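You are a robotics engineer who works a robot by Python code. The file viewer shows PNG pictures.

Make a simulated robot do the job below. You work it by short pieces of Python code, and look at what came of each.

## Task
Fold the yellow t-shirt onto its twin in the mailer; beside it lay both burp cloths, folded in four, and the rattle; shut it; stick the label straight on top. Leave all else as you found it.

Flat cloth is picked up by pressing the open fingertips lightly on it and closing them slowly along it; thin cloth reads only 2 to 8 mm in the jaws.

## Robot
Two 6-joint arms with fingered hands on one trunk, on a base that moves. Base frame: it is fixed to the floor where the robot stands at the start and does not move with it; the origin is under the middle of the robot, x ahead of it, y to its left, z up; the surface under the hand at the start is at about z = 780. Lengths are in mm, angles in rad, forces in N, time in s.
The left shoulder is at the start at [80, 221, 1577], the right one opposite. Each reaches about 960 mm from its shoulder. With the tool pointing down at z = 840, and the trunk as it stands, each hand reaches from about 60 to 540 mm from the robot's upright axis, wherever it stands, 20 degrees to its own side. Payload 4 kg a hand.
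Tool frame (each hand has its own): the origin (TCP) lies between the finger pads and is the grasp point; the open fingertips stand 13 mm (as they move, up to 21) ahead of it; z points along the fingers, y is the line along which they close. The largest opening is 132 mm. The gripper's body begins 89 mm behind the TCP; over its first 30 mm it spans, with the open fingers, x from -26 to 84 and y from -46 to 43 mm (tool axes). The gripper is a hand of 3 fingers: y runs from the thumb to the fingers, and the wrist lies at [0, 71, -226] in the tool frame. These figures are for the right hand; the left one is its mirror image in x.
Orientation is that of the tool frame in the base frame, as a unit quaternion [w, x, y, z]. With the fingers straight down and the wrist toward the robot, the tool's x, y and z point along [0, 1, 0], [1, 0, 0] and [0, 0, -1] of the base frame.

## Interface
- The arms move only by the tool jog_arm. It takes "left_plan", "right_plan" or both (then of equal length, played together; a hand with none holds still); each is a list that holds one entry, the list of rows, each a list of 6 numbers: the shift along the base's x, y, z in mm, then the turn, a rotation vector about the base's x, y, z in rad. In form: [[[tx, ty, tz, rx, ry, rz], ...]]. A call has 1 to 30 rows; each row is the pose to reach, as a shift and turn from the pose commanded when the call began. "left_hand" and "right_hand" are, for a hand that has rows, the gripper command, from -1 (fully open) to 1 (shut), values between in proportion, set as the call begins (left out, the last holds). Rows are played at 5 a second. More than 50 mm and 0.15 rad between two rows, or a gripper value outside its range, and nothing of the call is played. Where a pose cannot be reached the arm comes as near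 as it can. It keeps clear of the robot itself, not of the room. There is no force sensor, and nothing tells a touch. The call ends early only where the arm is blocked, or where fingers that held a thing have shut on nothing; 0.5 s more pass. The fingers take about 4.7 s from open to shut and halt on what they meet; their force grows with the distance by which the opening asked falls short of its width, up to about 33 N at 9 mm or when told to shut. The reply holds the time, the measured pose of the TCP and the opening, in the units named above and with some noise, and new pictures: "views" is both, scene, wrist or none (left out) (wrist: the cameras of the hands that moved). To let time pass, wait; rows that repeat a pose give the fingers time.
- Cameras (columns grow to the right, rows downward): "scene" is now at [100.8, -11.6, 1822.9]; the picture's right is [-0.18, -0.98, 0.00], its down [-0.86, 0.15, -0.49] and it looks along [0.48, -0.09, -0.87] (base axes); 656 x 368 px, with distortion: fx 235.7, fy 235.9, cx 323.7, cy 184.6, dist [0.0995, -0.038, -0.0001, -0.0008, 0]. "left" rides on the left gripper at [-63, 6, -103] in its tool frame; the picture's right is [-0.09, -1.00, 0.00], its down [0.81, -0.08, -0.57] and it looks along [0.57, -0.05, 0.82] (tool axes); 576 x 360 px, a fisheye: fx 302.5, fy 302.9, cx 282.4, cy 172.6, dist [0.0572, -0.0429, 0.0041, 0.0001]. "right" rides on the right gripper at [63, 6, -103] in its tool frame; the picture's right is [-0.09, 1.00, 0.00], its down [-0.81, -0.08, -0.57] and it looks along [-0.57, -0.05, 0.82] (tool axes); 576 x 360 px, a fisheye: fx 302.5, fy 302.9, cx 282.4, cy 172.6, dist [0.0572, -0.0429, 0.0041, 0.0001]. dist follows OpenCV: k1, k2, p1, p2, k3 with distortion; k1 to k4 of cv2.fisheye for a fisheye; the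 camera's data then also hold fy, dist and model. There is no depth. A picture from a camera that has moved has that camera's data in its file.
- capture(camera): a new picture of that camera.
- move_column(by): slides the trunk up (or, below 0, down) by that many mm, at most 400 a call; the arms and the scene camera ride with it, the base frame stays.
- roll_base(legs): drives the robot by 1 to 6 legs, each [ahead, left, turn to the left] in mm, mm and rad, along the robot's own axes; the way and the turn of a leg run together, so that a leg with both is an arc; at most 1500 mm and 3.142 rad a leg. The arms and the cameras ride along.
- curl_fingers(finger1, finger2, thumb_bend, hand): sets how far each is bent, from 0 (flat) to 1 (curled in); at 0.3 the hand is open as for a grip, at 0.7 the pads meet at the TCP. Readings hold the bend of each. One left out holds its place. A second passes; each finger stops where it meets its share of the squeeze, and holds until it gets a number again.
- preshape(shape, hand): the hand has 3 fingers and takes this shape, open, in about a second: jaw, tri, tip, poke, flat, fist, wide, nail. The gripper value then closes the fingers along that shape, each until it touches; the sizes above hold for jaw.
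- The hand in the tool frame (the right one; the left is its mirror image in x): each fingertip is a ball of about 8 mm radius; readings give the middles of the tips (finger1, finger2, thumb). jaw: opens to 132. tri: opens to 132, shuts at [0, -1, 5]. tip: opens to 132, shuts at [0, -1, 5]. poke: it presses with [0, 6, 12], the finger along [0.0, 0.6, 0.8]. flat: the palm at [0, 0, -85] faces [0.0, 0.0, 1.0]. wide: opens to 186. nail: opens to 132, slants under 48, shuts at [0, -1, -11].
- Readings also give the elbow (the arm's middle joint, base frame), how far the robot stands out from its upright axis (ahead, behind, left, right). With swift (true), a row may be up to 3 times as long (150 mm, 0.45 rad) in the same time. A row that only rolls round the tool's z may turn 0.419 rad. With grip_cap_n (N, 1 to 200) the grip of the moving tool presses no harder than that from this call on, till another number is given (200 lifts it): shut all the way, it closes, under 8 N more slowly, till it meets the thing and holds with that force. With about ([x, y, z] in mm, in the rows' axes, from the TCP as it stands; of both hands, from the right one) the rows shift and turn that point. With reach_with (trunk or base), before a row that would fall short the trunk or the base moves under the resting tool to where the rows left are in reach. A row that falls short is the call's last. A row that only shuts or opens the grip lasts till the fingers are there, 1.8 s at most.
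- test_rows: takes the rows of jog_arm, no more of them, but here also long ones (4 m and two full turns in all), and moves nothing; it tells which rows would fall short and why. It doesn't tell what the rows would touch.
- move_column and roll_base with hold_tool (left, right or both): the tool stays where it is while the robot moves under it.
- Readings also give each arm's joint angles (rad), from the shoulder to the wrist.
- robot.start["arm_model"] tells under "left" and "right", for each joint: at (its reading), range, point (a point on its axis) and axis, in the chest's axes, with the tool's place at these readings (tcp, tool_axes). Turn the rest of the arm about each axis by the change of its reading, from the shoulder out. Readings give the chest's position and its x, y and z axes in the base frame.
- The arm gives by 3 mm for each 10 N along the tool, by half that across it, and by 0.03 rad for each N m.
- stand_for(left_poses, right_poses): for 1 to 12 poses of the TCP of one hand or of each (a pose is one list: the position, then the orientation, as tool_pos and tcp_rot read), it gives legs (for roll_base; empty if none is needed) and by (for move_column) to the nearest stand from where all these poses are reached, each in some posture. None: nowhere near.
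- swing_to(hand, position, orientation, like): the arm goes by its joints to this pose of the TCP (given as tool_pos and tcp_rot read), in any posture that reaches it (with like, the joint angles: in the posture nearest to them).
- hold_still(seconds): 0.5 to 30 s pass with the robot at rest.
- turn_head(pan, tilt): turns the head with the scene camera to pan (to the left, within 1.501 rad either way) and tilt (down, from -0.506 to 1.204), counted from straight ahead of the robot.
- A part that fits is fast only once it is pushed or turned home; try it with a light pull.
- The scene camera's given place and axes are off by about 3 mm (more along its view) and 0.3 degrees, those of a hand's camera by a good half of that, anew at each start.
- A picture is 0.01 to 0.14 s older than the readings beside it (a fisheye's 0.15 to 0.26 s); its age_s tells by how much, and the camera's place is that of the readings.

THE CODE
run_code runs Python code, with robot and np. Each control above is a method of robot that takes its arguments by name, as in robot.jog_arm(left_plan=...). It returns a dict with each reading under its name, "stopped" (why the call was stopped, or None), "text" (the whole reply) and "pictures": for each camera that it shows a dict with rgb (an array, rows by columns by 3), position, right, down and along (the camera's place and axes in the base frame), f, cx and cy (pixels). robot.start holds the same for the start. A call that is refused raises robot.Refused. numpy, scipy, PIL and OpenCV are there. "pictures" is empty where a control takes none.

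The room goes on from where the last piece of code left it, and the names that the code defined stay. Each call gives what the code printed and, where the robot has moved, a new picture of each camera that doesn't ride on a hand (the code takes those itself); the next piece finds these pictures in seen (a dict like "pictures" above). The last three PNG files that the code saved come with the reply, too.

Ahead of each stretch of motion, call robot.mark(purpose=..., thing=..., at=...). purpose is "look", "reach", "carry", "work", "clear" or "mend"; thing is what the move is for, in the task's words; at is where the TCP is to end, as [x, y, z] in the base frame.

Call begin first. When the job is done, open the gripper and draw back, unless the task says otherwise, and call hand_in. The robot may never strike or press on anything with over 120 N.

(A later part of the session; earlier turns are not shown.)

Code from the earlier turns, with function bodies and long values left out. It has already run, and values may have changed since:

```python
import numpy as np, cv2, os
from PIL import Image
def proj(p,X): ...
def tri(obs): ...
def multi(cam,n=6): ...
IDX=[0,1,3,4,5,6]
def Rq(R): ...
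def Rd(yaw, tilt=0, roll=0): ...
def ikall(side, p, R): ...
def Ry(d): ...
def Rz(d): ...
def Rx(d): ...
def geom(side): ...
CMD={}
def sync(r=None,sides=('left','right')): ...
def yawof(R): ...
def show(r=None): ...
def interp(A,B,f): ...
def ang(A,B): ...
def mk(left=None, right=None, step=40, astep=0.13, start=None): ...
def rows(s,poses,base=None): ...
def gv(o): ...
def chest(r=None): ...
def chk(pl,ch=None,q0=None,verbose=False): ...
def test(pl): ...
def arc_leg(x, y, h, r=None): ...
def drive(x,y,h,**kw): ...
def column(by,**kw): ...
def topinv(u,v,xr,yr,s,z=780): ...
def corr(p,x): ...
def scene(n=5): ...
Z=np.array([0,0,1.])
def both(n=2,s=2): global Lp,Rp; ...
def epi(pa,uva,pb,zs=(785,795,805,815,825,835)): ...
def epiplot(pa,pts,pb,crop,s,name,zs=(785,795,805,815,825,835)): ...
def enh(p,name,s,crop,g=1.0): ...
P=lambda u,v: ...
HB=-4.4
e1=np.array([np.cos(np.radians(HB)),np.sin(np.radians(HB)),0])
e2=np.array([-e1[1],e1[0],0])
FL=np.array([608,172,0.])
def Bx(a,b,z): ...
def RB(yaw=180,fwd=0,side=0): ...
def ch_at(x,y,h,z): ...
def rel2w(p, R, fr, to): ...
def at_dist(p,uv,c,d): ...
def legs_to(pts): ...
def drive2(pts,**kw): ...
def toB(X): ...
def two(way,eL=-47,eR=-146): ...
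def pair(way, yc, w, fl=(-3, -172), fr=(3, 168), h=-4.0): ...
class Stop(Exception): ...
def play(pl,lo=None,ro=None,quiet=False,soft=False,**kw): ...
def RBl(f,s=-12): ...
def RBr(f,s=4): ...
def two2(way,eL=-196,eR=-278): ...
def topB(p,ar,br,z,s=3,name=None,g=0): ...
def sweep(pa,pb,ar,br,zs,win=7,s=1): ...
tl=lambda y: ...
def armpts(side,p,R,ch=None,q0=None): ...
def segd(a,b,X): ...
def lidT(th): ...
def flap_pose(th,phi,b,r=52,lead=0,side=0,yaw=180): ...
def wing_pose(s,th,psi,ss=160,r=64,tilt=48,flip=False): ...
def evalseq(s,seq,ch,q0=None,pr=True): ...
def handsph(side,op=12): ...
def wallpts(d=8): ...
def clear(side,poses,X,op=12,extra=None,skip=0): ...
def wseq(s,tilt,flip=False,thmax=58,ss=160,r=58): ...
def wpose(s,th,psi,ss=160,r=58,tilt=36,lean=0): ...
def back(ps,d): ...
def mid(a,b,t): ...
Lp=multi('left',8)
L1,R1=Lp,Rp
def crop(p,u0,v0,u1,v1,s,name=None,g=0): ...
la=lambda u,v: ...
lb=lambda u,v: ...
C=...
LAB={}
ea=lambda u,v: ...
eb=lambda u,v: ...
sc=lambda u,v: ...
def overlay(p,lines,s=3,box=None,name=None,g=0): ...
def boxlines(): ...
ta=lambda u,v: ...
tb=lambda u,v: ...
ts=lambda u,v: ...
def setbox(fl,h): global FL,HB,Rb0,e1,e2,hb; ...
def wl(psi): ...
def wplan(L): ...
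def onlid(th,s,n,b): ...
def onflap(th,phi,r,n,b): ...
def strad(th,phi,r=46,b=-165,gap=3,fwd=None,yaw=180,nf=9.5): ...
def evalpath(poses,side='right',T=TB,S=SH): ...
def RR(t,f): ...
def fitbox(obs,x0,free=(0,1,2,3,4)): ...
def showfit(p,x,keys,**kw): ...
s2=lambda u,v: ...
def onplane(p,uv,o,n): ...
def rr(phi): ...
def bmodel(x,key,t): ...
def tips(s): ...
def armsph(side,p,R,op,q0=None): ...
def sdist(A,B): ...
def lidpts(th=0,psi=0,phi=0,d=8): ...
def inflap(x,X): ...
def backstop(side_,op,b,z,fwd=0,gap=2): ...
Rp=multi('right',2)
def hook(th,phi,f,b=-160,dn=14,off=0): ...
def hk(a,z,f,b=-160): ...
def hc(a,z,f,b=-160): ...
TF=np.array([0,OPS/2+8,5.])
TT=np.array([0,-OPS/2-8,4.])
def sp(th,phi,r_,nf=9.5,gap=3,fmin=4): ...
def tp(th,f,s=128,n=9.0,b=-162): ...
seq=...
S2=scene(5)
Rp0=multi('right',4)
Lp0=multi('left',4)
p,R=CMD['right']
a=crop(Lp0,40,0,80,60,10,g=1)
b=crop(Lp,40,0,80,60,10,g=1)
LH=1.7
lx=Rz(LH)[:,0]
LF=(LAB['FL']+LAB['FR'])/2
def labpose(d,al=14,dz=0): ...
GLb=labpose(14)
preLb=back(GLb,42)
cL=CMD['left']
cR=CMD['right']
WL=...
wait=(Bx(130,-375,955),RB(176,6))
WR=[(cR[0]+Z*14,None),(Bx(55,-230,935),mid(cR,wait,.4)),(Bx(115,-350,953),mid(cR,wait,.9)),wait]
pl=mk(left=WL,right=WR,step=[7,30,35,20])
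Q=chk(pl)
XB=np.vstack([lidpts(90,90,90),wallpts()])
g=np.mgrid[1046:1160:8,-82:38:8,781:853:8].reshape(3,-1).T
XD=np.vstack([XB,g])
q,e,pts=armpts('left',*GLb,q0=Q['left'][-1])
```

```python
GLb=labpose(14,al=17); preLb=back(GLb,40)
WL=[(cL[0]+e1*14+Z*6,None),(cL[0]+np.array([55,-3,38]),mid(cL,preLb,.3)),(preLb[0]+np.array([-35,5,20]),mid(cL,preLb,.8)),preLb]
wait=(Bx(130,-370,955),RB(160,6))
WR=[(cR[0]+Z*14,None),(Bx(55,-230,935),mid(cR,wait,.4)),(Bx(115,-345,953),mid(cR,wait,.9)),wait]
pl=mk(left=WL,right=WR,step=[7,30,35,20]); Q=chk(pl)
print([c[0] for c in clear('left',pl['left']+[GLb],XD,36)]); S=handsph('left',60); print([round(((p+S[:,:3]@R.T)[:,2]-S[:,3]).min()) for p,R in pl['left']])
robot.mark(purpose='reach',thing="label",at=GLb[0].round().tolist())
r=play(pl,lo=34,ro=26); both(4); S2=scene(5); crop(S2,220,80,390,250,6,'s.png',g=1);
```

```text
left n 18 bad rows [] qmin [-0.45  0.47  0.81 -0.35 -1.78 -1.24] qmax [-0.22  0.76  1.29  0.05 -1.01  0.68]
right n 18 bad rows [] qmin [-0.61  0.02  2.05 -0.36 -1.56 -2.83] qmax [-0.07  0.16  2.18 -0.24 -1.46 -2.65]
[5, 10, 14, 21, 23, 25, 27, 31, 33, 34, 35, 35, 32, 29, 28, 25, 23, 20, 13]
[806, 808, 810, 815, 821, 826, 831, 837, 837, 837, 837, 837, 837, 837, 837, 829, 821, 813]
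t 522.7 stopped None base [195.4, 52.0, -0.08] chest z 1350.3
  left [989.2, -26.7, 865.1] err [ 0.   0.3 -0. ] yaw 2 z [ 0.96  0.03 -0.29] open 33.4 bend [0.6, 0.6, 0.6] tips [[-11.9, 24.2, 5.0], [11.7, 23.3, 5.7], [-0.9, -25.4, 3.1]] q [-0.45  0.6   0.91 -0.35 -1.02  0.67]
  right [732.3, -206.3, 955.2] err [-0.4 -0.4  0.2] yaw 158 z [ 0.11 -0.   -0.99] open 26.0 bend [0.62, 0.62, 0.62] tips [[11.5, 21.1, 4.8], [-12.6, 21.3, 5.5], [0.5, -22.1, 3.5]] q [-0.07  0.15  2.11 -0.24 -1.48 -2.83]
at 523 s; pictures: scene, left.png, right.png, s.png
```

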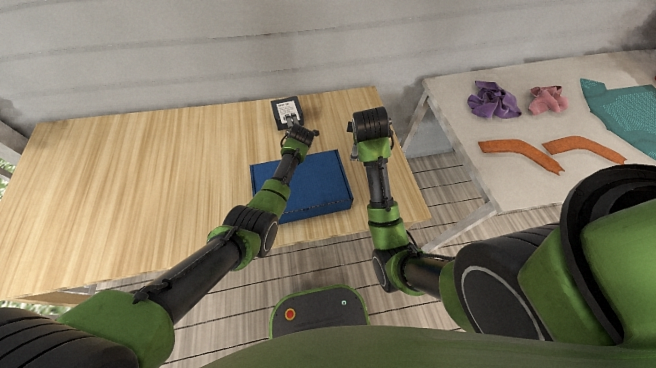

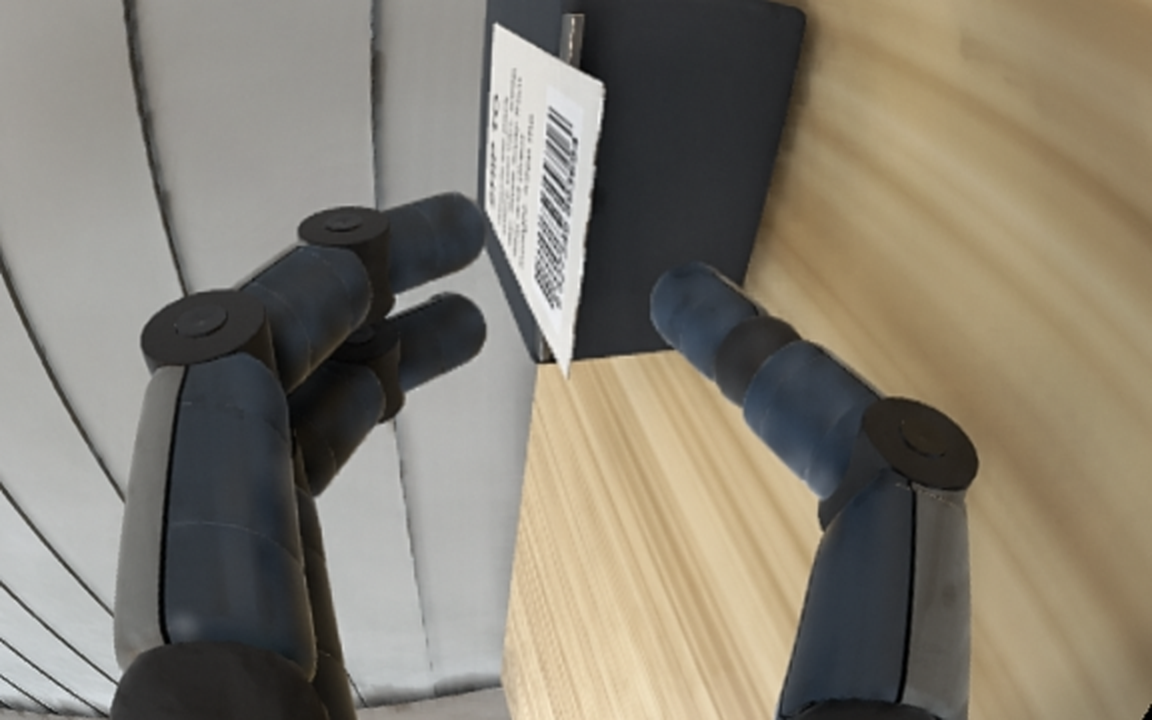

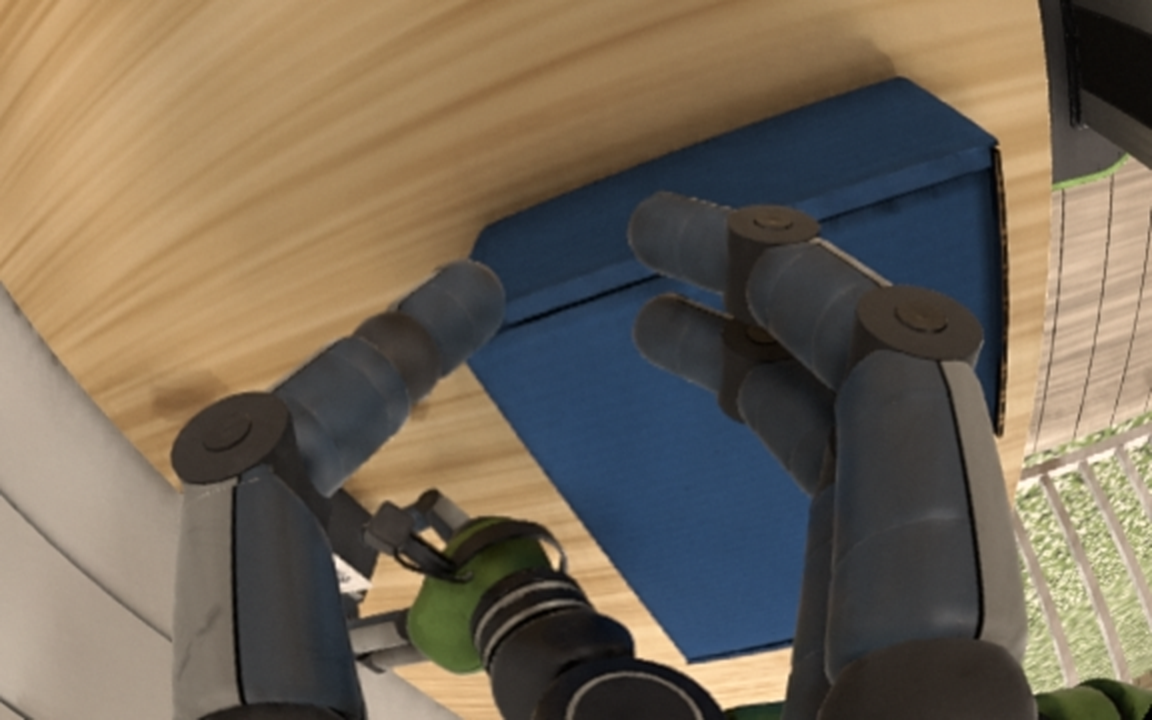

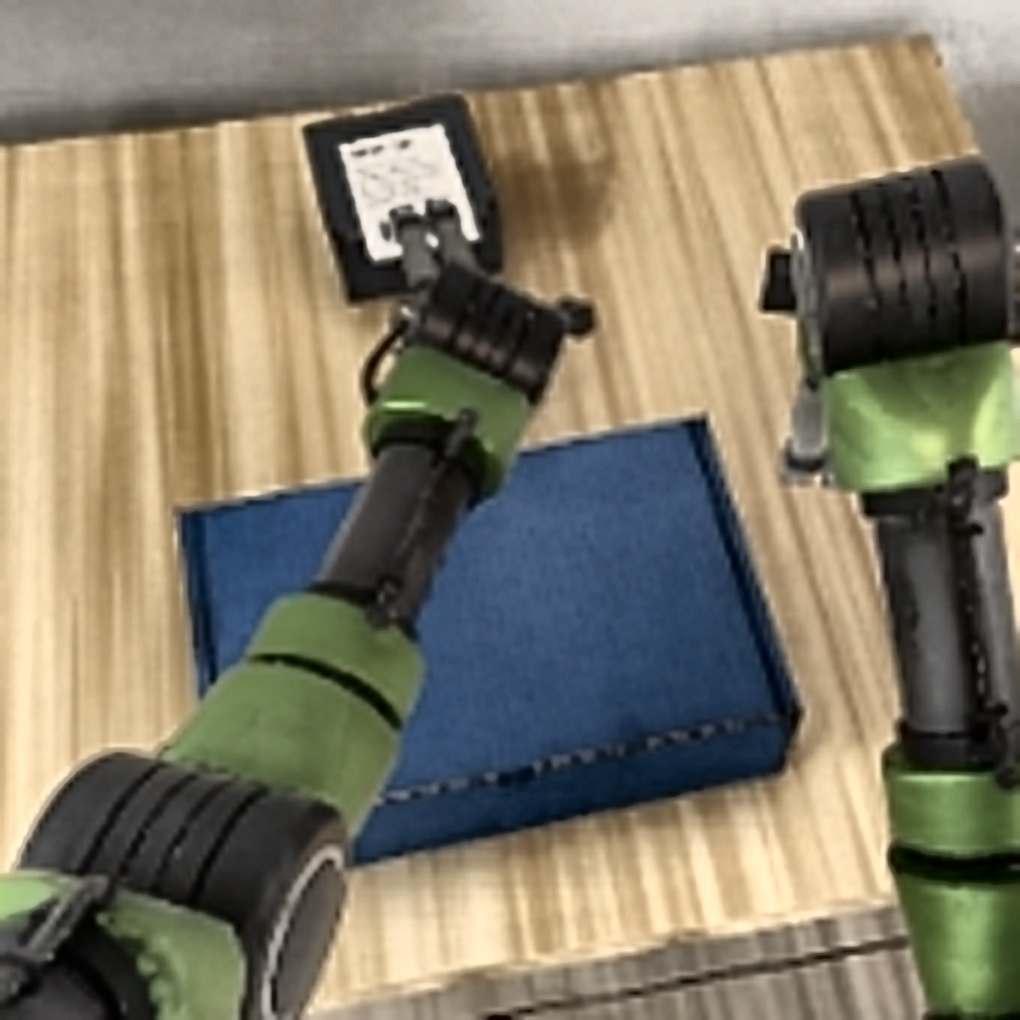

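```python
L2=Lp; R2=Rp
for k,uv in {'FR':(605,82),'FL':(567,378),'BR':(495,22)}.items():
    a,b=C[k]; print(k,tri([(L1,la(*a)),(R1,lb(*b)),(L2,P(*uv))]),(proj(L2,LAB[k][None])*2+.5).round(0))
print('bar R',tri([(R1,lb(1468,415)),(L1,la(197,688)),(L2,P(573,17))]),'bar L',tri([(L1,la(378,415)),(R1,lb(1730,668)),(L2,P(544,358))]))
print(GLb[0],[ (GLb[0]+GLb[1]@np.array(t)).round(1) for t in ([0,25,5],[0,-25,4],[0,8,5],[0,-8,4])])
```

```text
FR (array([1018.4,  -64.8,  851.4]), array([1.4, 0.9, 1. ])) [[598.  85.]]
FL (array([1016.3,   13.2,  852.1]), array([0.8, 1.3, 1.8])) [[563. 367.]]
BR (array([1133.7,  -61.6,  852.7]), array([1.2, 1.4, 1.1])) [[493.  27.]]
bar R (array([1048. ,  -74.3,  850.4]), array([1.5, 1.6, 1.5])) bar L (array([1043.9,   25.6,  850.4]), array([1.4, 2.7, 3.5]))
[1027.39236073  -25.91233745  853.41567267] [array([1039.5,  -25.6,  875.9]), array([1023.9,  -26. ,  828.3]), array([1034.5,  -25.7,  859.6]), array([1028.9,  -25.9,  844.6])]
at 523 s; pictures: none, as the robot has not moved
```

```python
LF=np.array([1017.4,-25.8,851.7]); GLb=labpose(14.5,al=17)
pl=mk(left=[back(GLb,12),GLb],step=[15,6]); 
r=play(pl,lo=26,quiet=True)
Lq=multi('left',2)
r=play({'left':[GLb]*2},lo=0,grip_cap_n=12); both(3); Image.fromarray(np.hstack([crop(Lq,200,0,400,260,3),crop(Lp,200,0,400,260,3)])).save('right.png')
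```

```text
t 526.1 stopped None base [195.4, 52.0, -0.08] chest z 1350.3
  left [1028.8, -24.9, 853.2] err [1.2 0.6 0.2] yaw 2 z [ 0.96  0.03 -0.29] open 3.3 bend [0.69, 0.69, 0.74] tips [[-12.0, 9.9, 5.2], [11.9, 9.0, 5.2], [-0.7, -5.0, 2.3]] q [-0.42  0.79  0.52 -0.38 -0.83  0.71]
  right [732.5, -206.4, 954.9] err [-0.2 -0.5 -0.1] yaw 158 z [ 0.11 -0.   -0.99] open 26.0 bend [0.62, 0.62, 0.62] tips [[11.5, 21.1, 4.8], [-12.6, 21.3, 5.5], [0.5, -22.1, 3.5]] q [-0.07  0.15  2.11 -0.24 -1.48 -2.83]
at 526 s; pictures: scene, left.png, right.png
```

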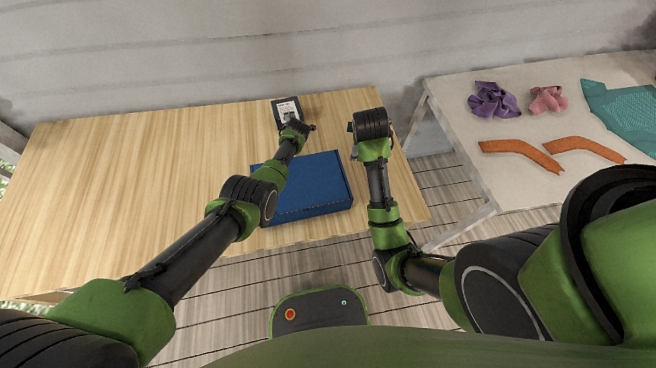

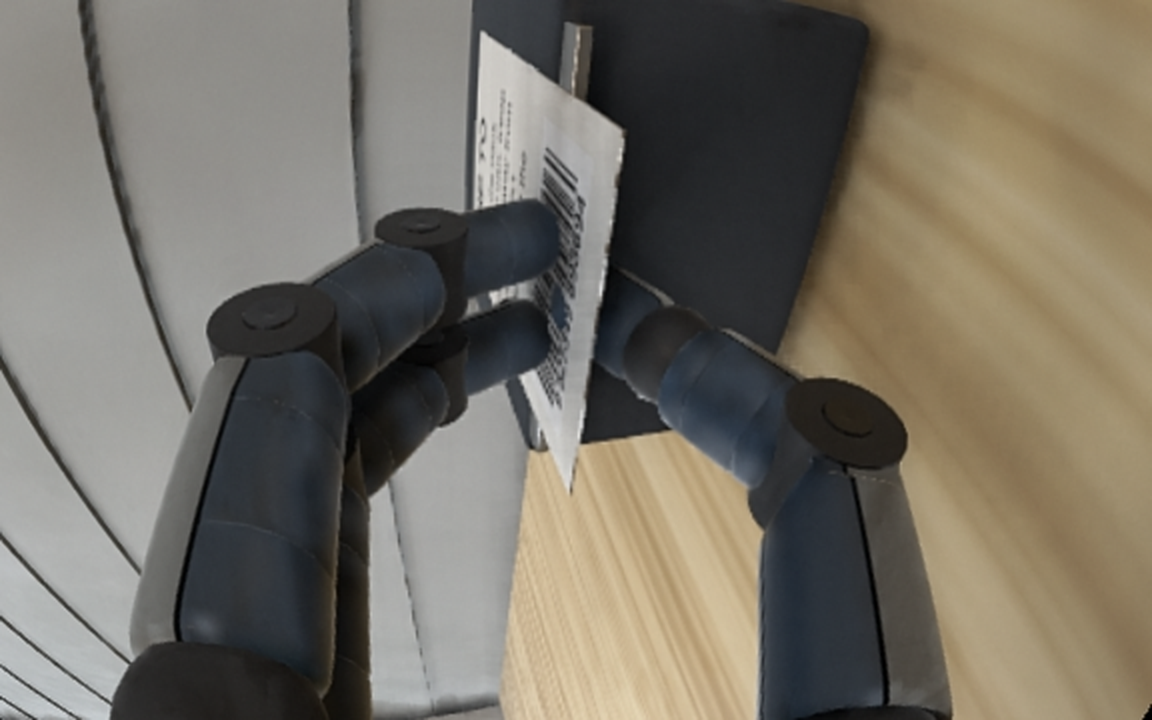

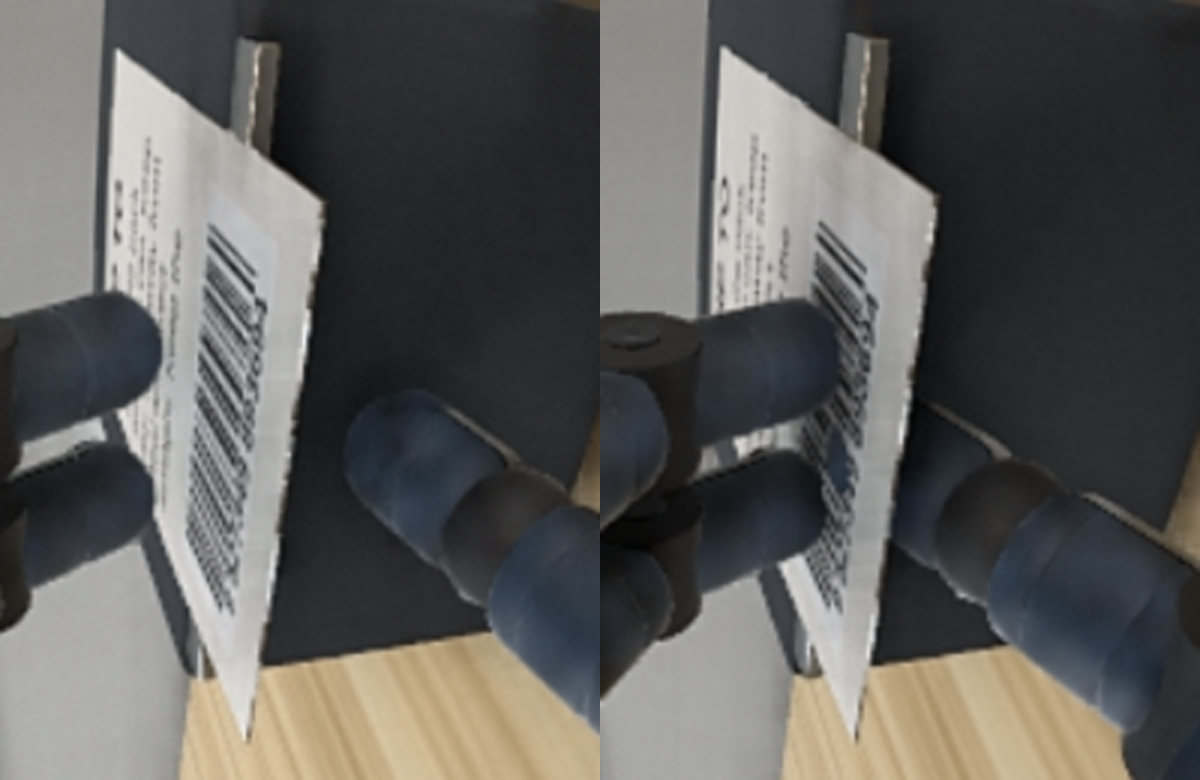

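```python
robot.mark(purpose='carry',thing="label",at=Bx(58,-165,900).round().tolist())
p,R=GLb
r=play({'left':[(p+Z*dz-lx*dx,R) for dz,dx in [(3,0),(7,0.5),(12,1.5),(18,4),(25,8),(32,13)]]}); both(3); S2=scene(5); crop(S2,250,80,340,150,10,'s.png');
```

```text
t 528.7 stopped None base [195.4, 52.0, -0.08] chest z 1350.3
  left [1015.2, -25.7, 883.9] err [ 0.6  0.2 -1.1] yaw 2 z [ 0.96  0.03 -0.29] open 2.4 bend [0.71, 0.71, 0.73] tips [[-12.3, 6.7, 4.4], [12.2, 6.7, 4.1], [-0.7, -5.0, 2.3]] q [-0.43  0.67  0.83 -0.33 -1.02  0.64]
  right [732.5, -206.4, 954.9] err [-0.2 -0.5 -0.1] yaw 158 z [ 0.11 -0.   -0.99] open 26.0 bend [0.62, 0.62, 0.62] tips [[11.5, 21.1, 4.8], [-12.6, 21.3, 5.5], [0.5, -22.1, 3.5]] q [-0.07  0.15  2.11 -0.24 -1.48 -2.83]
at 529 s; pictures: scene, left.png, right.png, s.png
```

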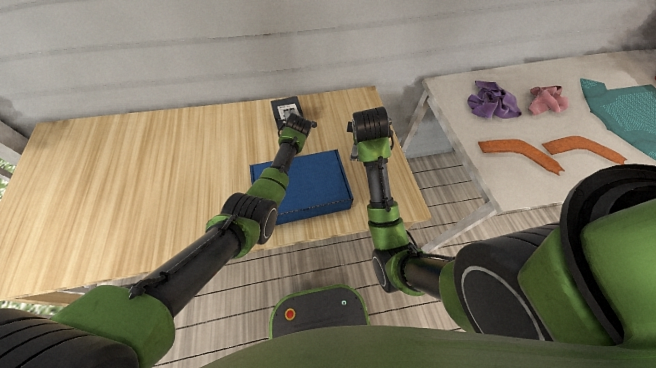

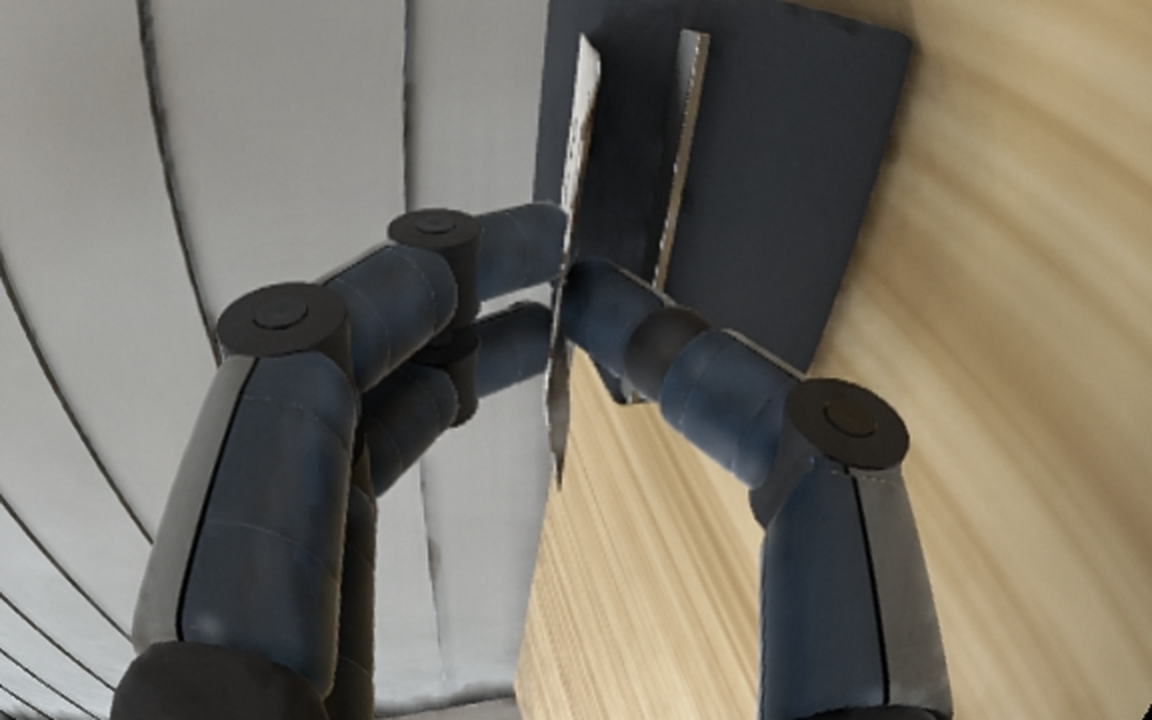

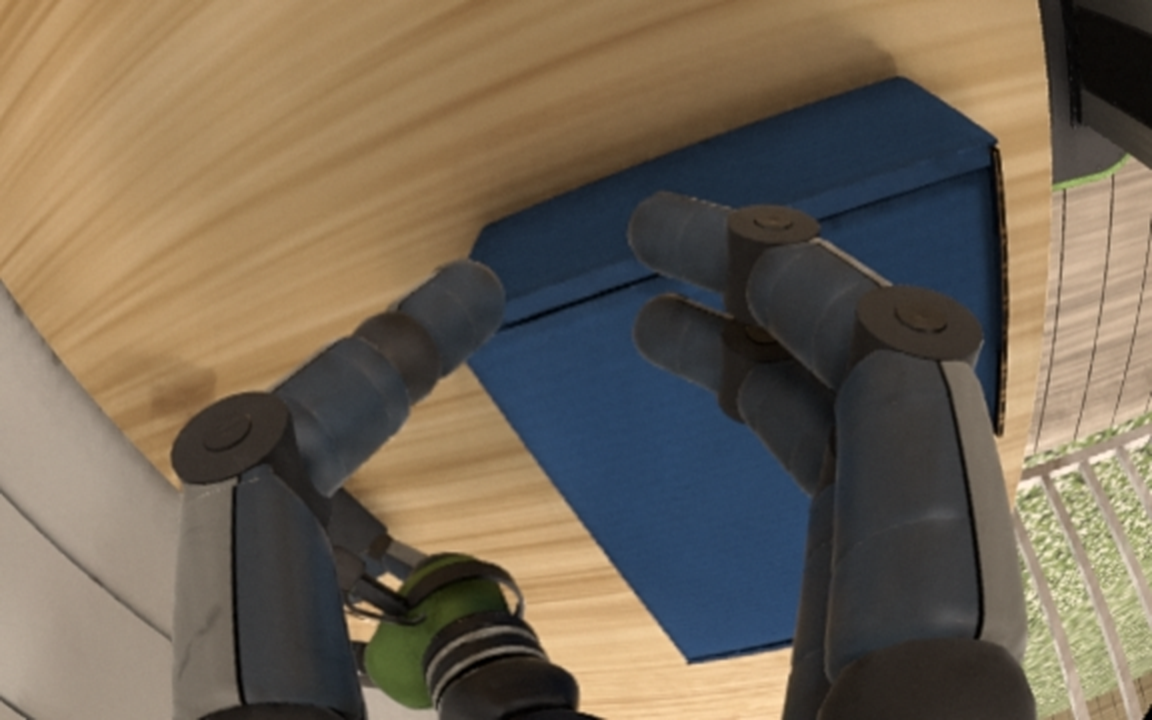

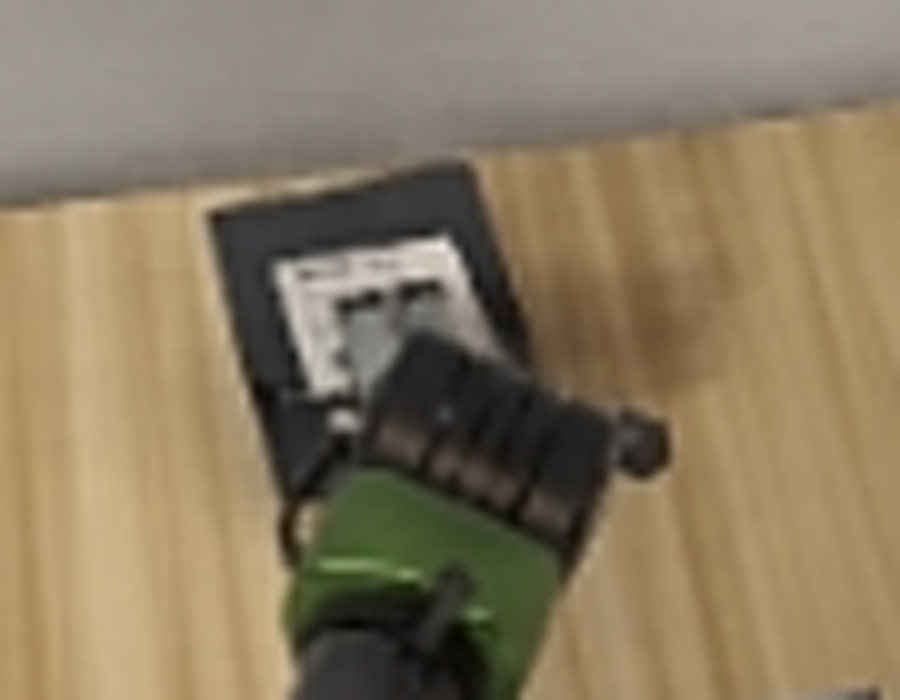

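```python
def labat(a,b,z,al,dy=0):
    R=Rz(HB+dy)@Ry(-(90-al))@Rd(0); return Bx(a,b,z)-R[:,2]*4.5,R
cL=CMD['left']; hov=labat(68,-165,922,21)
pl=mk(left=[(cL[0]+np.array([-25,0,28]),cL[1]),(cL[0]+np.array([-110,6,52]),mid(cL,hov,.3)),(hov[0]+np.array([45,-3,14]),mid(cL,hov,.9)),hov],step=[20,40,45,20]); chk(pl)
print([c[0] for c in clear('left',pl['left'],XD,2)])
r=play(pl); both(4); S2=scene(5); crop(S2,220,120,390,270,6,'s.png');
```

```text
left n 13 bad rows [] qmin [-0.83 -0.12  0.94 -0.38 -1.62  0.59] qmax [-0.44  0.63  2.09 -0.31 -1.09  0.79]
[52, 58, 47, 48, 45, 37, 38, 38, 39, 39, 35, 31, 26]
t 532.0 stopped None base [195.4, 52.0, -0.08] chest z 1350.3
  left [673.8, 1.9, 923.6] err [ 0.5  0.7 -0. ] yaw -2 z [ 0.93 -0.03 -0.36] open 2.6 bend [0.71, 0.7, 0.73] tips [[-12.3, 6.7, 4.4], [12.3, 7.6, 4.1], [-0.7, -5.0, 2.3]] q [-0.84 -0.13  2.09 -0.38 -1.62  0.8 ]
  right [732.6, -206.2, 954.9] err [-0.1 -0.3 -0.1] yaw 158 z [ 0.11 -0.   -0.99] open 26.0 bend [0.62, 0.62, 0.62] tips [[11.5, 21.1, 4.8], [-12.6, 21.3, 5.5], [0.5, -22.1, 3.5]] q [-0.07  0.16  2.1  -0.24 -1.48 -2.83]
at 532 s; pictures: scene, left.png, right.png, s.png
```

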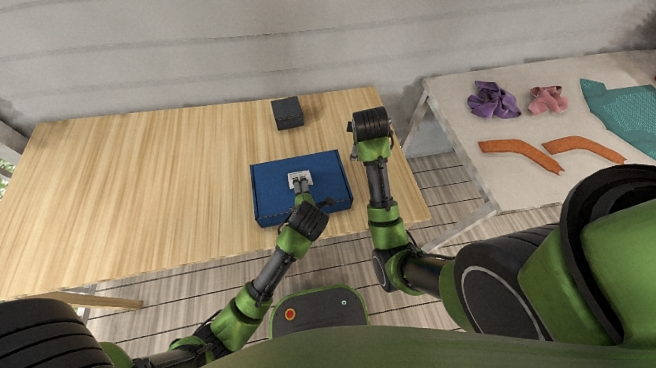

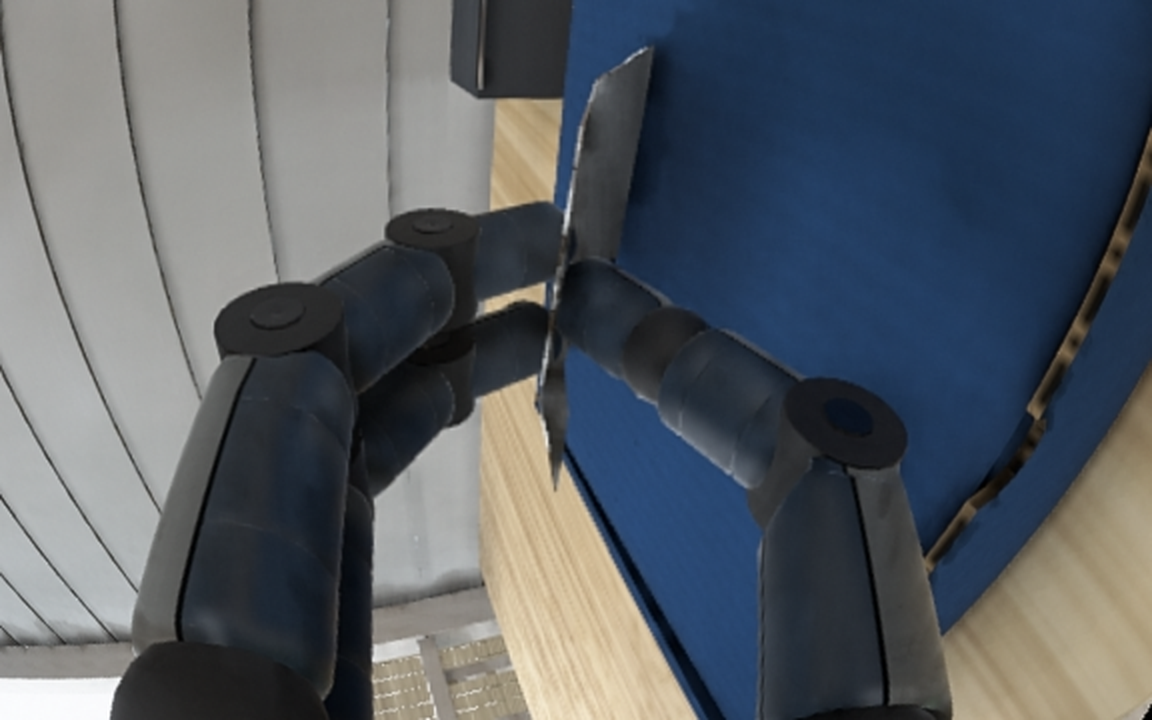

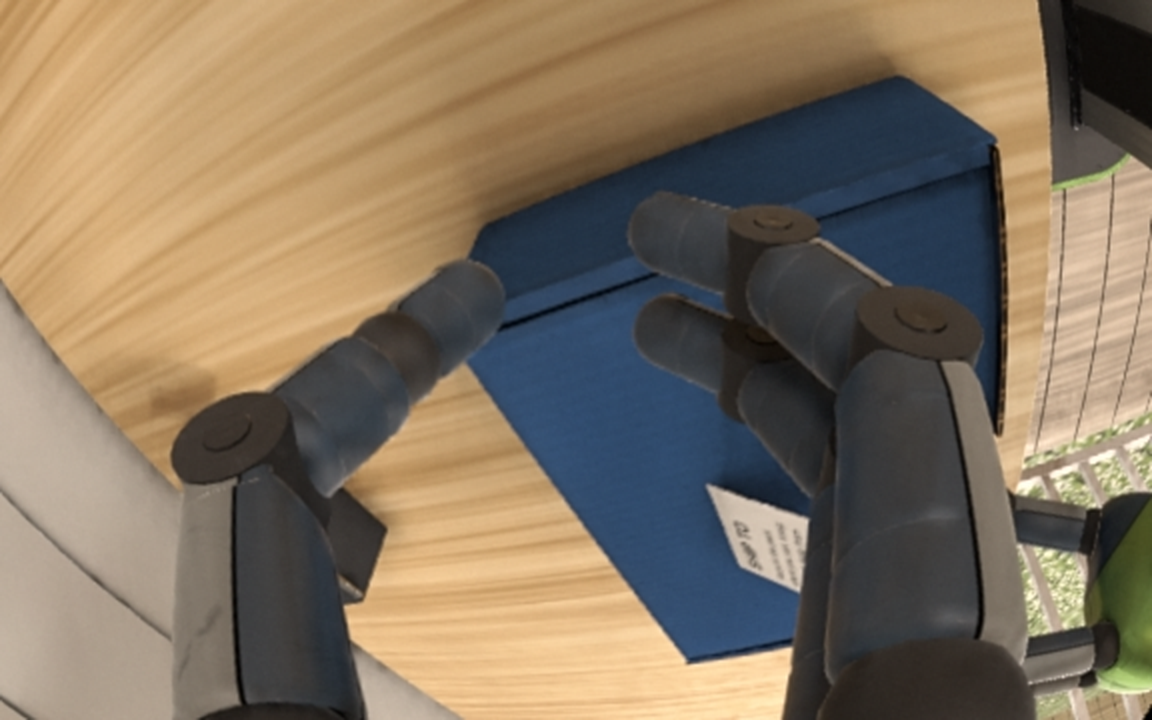

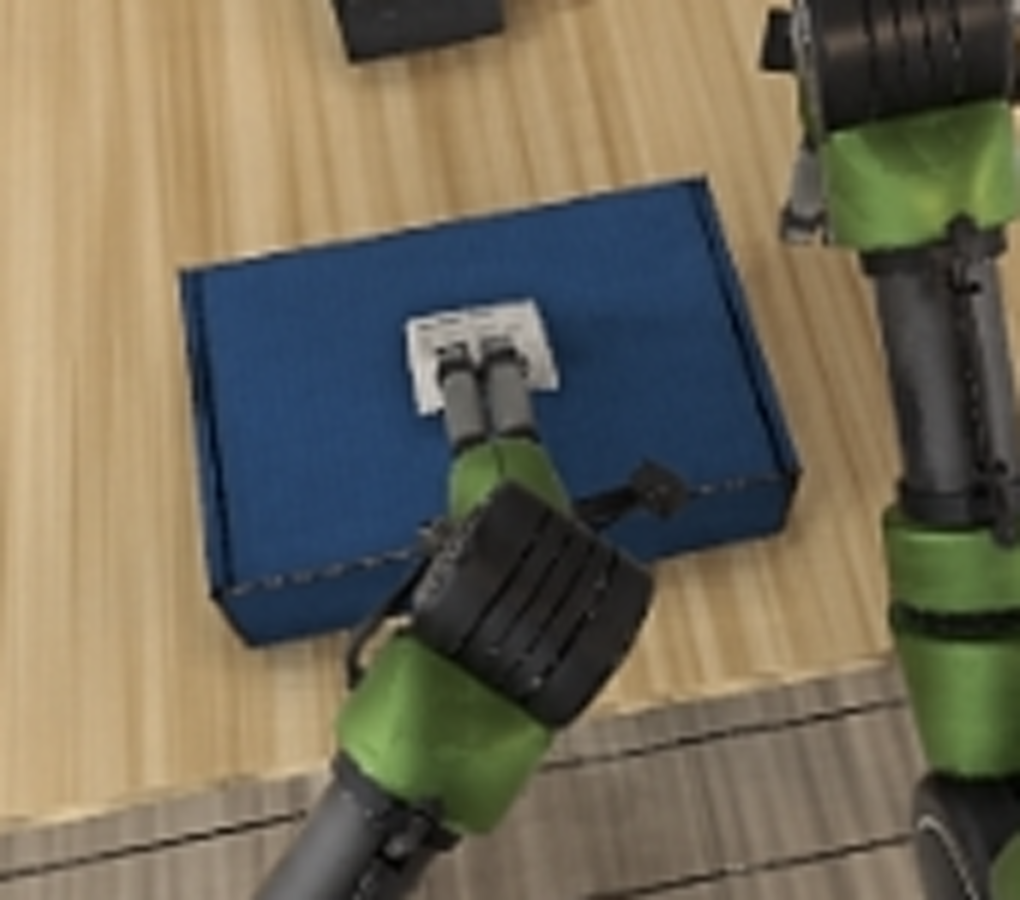

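```python
obs=[(Rp,'hinge',P(475,372)),(Rp,'hinge',P(580,517)),(Rp,'hinge',P(683,654)),(Rp,'ftop',P(997,160)),(Rp,'ftop',P(1004,300)),(Rp,'ftop',P(1000,425)),(Rp,'wL',P(700,662)),(Rp,'wL',P(790,646)),(Rp,'rbot',P(500,220)),(Rp,'rbot',P(890,79)),(Rp,'wR',P(520,296)),(Rp,'wR',P(980,146)),
 (S2,'hinge',s2(220,266)),(S2,'hinge',s2(680,180)),(S2,'wL',s2(181,300)),(S2,'wL',s2(209,570)),(S2,'wR',s2(712,190)),(S2,'wR',s2(795,455)),(S2,'fbot',s2(270,643)),(S2,'fbot',s2(760,540)),(S2,'ftop',s2(260,586)),(S2,'ftop',s2(740,483)),
 (Lp,'hinge',P(572,20)),(Lp,'hinge',P(557,190)),(Lp,'ftop',P(1145,160)),(Lp,'ftop',P(1040,405)),(Lp,'ftop',P(935,560)),(Lp,'wL',P(580,495)),(Lp,'wL',P(690,700))]
xb=fitbox(obs,[FL[0],FL[1],HB,90,90,81,0,0,0],free=(0,1,2,6))
setbox(xb[:2],xb[2])
for k,o in {'farR':[(Lp,P(653,47)),(Rp,P(707,485)),(S2,s2(532,299))],'farR2':[(Lp,P(653,47)),(Rp,P(707,485))],'farL':[(Rp,P(739,565)),(S2,s2(406,320))],'farR3':[(Rp,P(707,485)),(S2,s2(532,299))],'nearR':[(Lp,P(595,85)),(S2,s2(560,387))],'nearL':[(Lp,P(555,490)),(S2,s2(420,414))]}.items():
    X,res=tri(o); print(k,toB(X).round(1),res)
```

```text
fit [613.56 166.55  -1.87  90.    90.    81.     0.31   0.     0.  ] res [ 1.6  1.   0.8 -0.2  0.  -0.2  0.1 -0.3  0.5 -0.2  0.2  0.7 -0.3  1.4
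 -0.3 -1.1 -0.5  1.2  1.9 -0.4 -0.5  0.2 -0.3 -0.9 -0.6 -1.7 -1.8 -0.
 -0.7]
farR [[ 145.3 -204.   867.9]] [1.  0.6 1.1]
farR2 [[ 144.6 -203.9  867.7]] [0.5 0.5]
farL [[ 147.4 -128.1  868.9]] [0.5 0.5]
farR3 [[ 145.2 -204.2  869. ]] [0.6 0.6]
nearR [[  51.9 -206.2  926.8]] [3.1 3.1]
nearL [[  50.4 -127.8  927.4]] [0.3 0.3]
at 532 s; pictures: none, as the robot has not moved
```

```python
Lp=multi('left',10); Rp=multi('right',6)
crop(Lp,255,10,345,255,5,'left.png',g=1); crop(Rp,340,230,420,305,12,'right.png',g=1)
p,R=CMD['left']
for uv in [(653,47),(640,52),(628,62),(612,73),(595,85)]:
    print(uv,toB(onplane(Lp,P(*uv),Bx(0,-204.5,0),e2)).round(1))
```

```text
(653, 47) [[ 142.5 -204.5  868.4]]
(640, 52) [[ 127.8 -204.5  880.6]]
(628, 62) [[ 107.1 -204.5  894.6]]
(612, 73) [[  90.  -204.5  906.9]]
(595, 85) [[  76.  -204.5  916.9]]
at 532 s; pictures: left.png, right.png
```

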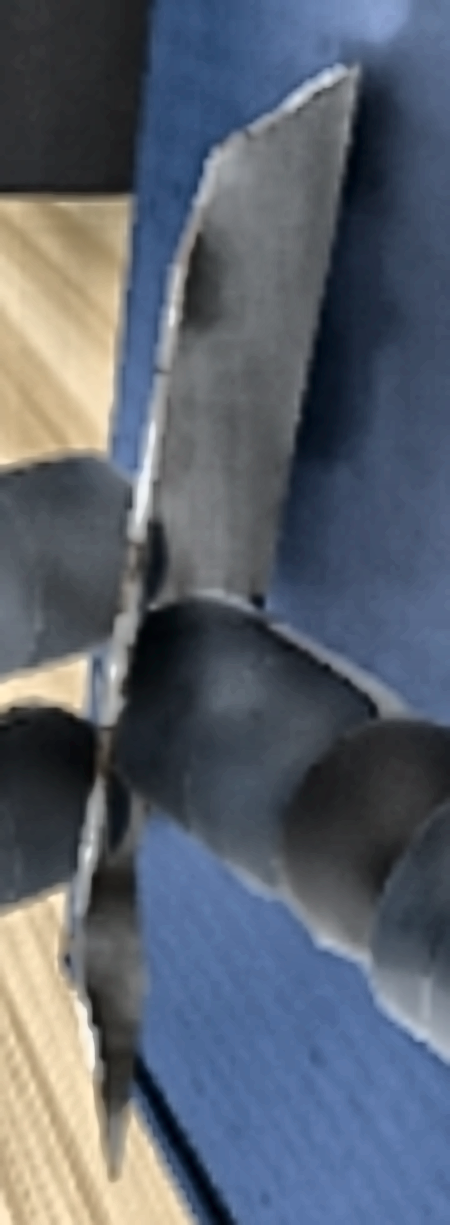

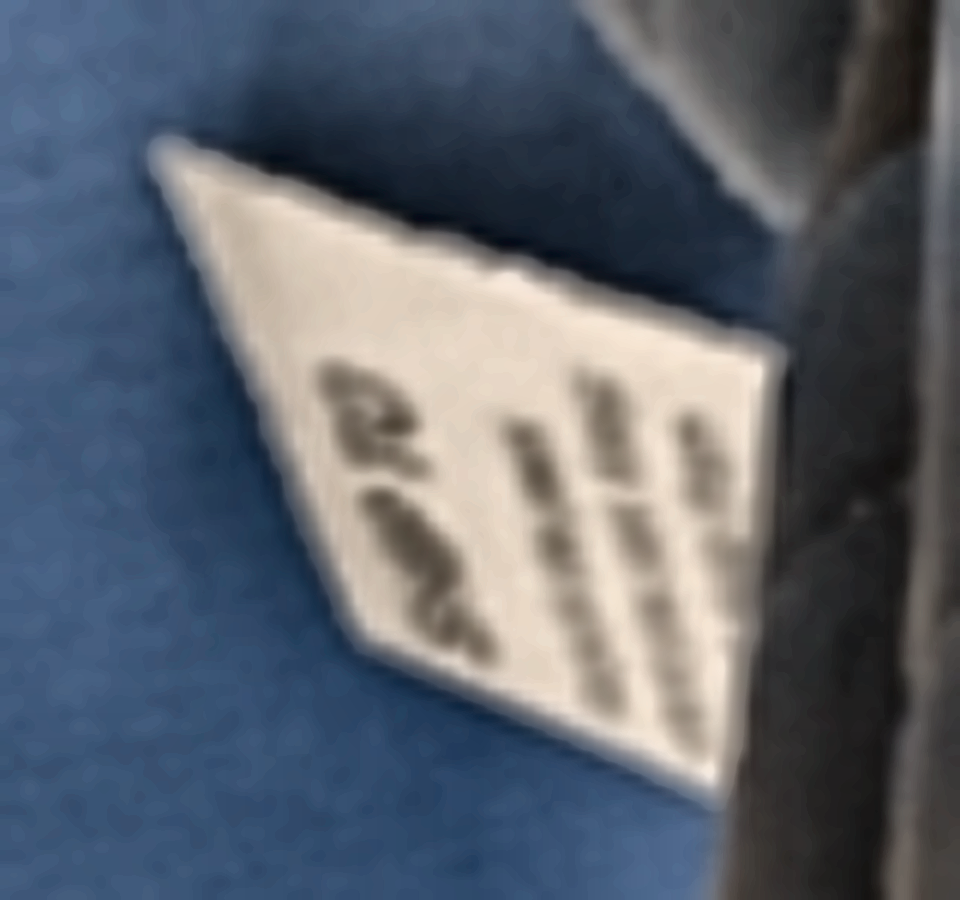

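```python
cL=CMD['left']; cR=CMD['right']
low=labat(54.5,-165.5,897,23)
Rpr=RB(180,-1.5)
hv=(Bx(124,-166,903),Rpr)
pl=mk(left=[(Bx(62,-165.5,914)-cL[1][:,2]*4.5,mid(cL,low,.4)),low,low],right=[(Bx(130,-260,940),mid(cR,hv,.6)),(Bx(127,-185,918),Rpr),hv],step=[38,27,13]); Q=chk(pl)
XB=np.vstack([lidpts(90,90,90)+Z*2,wallpts()])
print([c[:2] for c in clear('left',[low],XB,2)],[c[:2] for c in clear('left',[low],XB,16)])
pr=(Bx(124,-166,881),Rpr)
print([round(sdist(armsph('left',*a,2,q0=qa)[2],armsph('right',*b,12,q0=qb)[2])) for a,b,qa,qb in zip(pl['left']+[low],pl['right']+[pr],list(Q['left'])+[Q['left'][-1]],list(Q['right'])+[Q['right'][-1]])])
t=test({'left':pl['left']+[low]*2,'right':pl['right']+[(Bx(124,-166,890),Rpr),pr]})
```

```text
left n 8 bad rows [] qmin [-0.86 -0.14  2.05 -0.38 -1.62  0.8 ] qmax [-0.84 -0.12  2.08 -0.36 -1.6   0.84]
right n 8 bad rows [] qmin [-0.48  0.18  1.82 -0.27 -1.52 -2.83] qmax [-0.15  0.26  2.06 -0.24 -1.46 -2.76]
[(4, 16)] [(-1, 16)]
[56, 39, 21, 9, -4, -15, -21, -26, -25]
right hand would fall short: row 8, 9, 10 (row 8: the arm would meet the other arm; short by 8.0 mm and 0.0 rad; no clear posture reaches the last pose from here; it does with the base 71.0 mm ahead and 71.0 to the left; it does with the tool turned by [0.0, 0.262, 0.0] rad about the base axes; with reach_with the robot looks for a place from which the rows are in reach)
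left fingertips at the last pose, as now bent (base frame): [[665.0, -12.0, 903.0], [666.0, 12.0, 904.0], [659.0, 0.0, 893.0]]
right fingertips at the last pose, as now bent (base frame): [[711.0, -15.0, 877.0], [711.0, 9.0, 877.0], [754.0, -4.0, 877.0]]
at 532 s; pictures: scene
```

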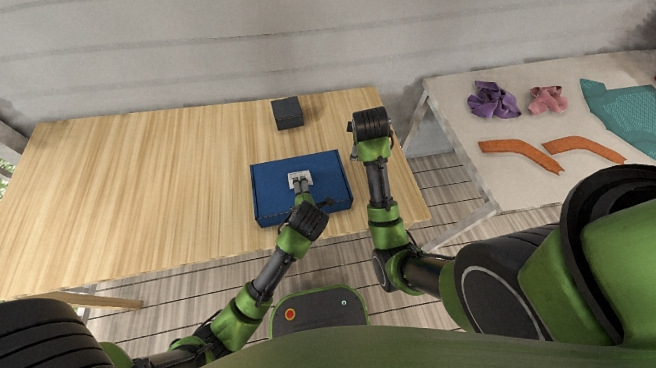

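```python
qL=Q['left'][-1]; AL=armsph('left',*low,2,q0=qL)[2]
def press2(a,b,z,side_,op=12,yaw=157):
    h=op/2+8; best=None
    for f in np.arange(-8,8,.25):
        R=RB(yaw,f,side_); d=abs((R@np.array([12,h,5]))[2]-(R@np.array([0,-h-1,4]))[2])
        if best is None or d<best[0]: best=(d,R)
    R=best[1]; m=(R@np.array([12,h,5])+R@np.array([0,-h-1,4]))/2
    return Bx(a,b,z)-m,R
for sd in (15,22,30):
    pr=press2(124,-166,877,sd); q,e,A=armsph('right',*pr,12); print(sd,np.round(q[IDX],2),round(e,3),round(sdist(A,AL)),toB(A[[0,7,14],:3]).round(0).tolist(),round((A[:21,2]-A[:21,3]).min()))
    hv=press2(124,-166,900,sd)
    pl=mk(left=[(Bx(62,-165.5,914)-cL[1][:,2]*4.5,mid(cL,low,.4)),low,low],right=[(Bx(130,-270,940),mid(cR,hv,.6)),(Bx(127,-195,918),hv[1]),hv],step=[38,27,13])
    t=robot.test_rows(left_plan=[rows('left',pl['left']+[low])],right_plan=[rows('right',pl['right']+[pr])]); print(t['text'][:150])
```

```text
15 [-0.42  0.23  1.8  -0.25 -1.47 -2.34] 0.0 -8 [[108.0, -166.0, 877.0], [118.0, -144.0, 882.0], [139.0, -166.0, 877.0]] 868
every row is in reach
left fingertips at the last pose, as now bent (base frame): [[665.0, -12.0, 903.0], [666.0, 12.0, 904.0], [659.0, 0.0, 893.0]]
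r
22 [-0.36  0.2   1.82 -0.12 -1.42 -2.33] 0.0 9 [[108.0, -166.0, 877.0], [118.0, -145.0, 885.0], [139.0, -166.0, 877.0]] 868
every row is in reach
left fingertips at the last pose, as now bent (base frame): [[665.0, -12.0, 903.0], [666.0, 12.0, 904.0], [659.0, 0.0, 893.0]]
r
30 [-0.29  0.17  1.83  0.03 -1.36 -2.33] 0.0 15 [[108.0, -166.0, 877.0], [118.0, -147.0, 888.0], [139.0, -166.0, 877.0]] 868
every row is in reach
left fingertips at the last pose, as now bent (base frame): [[665.0, -12.0, 903.0], [666.0, 12.0, 904.0], [659.0, 0.0, 893.0]]
r
at 532 s; pictures: scene
```

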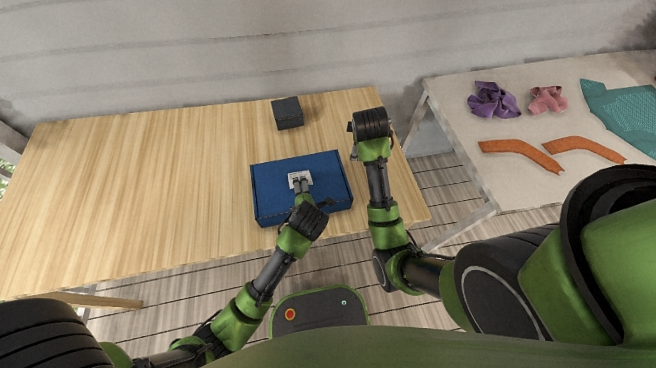

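```python
sd=24; low=labat(54.5,-165.5,898,23)
hv=press2(125,-166,898,sd)
pl=mk(left=[(Bx(62,-165.5,914)-cL[1][:,2]*4.5,mid(cL,low,.4)),low,low],right=[(Bx(130,-280,940),mid(cR,hv,.6)),(hv[0]+Z*15-e2*25,hv[1]),hv],step=[38,27,15]); chk(pl)
robot.mark(purpose='work',thing="label, laid on the lid",at=press2(125,-166,877,sd)[0].round().tolist())
r=play(pl,ro=12,grip_cap_n=15); both(4); S2=scene(5); crop(S2,220,120,390,270,6,'s.png');
topB(Rp,(-10,220),(-300,-30),869,3,'s.png');
```

```text
left n 9 bad rows [] qmin [-0.86 -0.14  2.05 -0.38 -1.62  0.8 ] qmax [-0.84 -0.12  2.08 -0.37 -1.61  0.84]
right n 9 bad rows [] qmin [-0.34  0.18  1.86 -0.2  -1.55 -2.75] qmax [-0.1   0.21  2.06 -0.05 -1.46 -2.34]
t 534.4 stopped None base [195.4, 52.0, -0.08] chest z 1350.3
  left [659.0, 0.7, 899.2] err [ 0.5  1.2 -0.6] yaw -2 z [ 0.92 -0.03 -0.39] open 1.3 bend [0.71, 0.7, 0.73] tips [[-12.3, 6.7, 4.4], [11.4, 7.9, 5.1], [-0.7, -5.0, 2.3]] q [-0.87 -0.15  2.06 -0.37 -1.61  0.84]
  right [734.7, 0.1, 904.7] err [-0.5  0.2  0.3] yaw 157 z [-0.01  0.41 -0.91] open 12.5 bend [0.67, 0.66, 0.66] tips [[12.2, 13.0, 4.6], [-11.7, 13.9, 4.5], [-0.6, -14.9, 4.4]] q [-0.34  0.2   1.88 -0.08 -1.46 -2.33]
at 534 s; pictures: scene, left.png, right.png, s.png
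```

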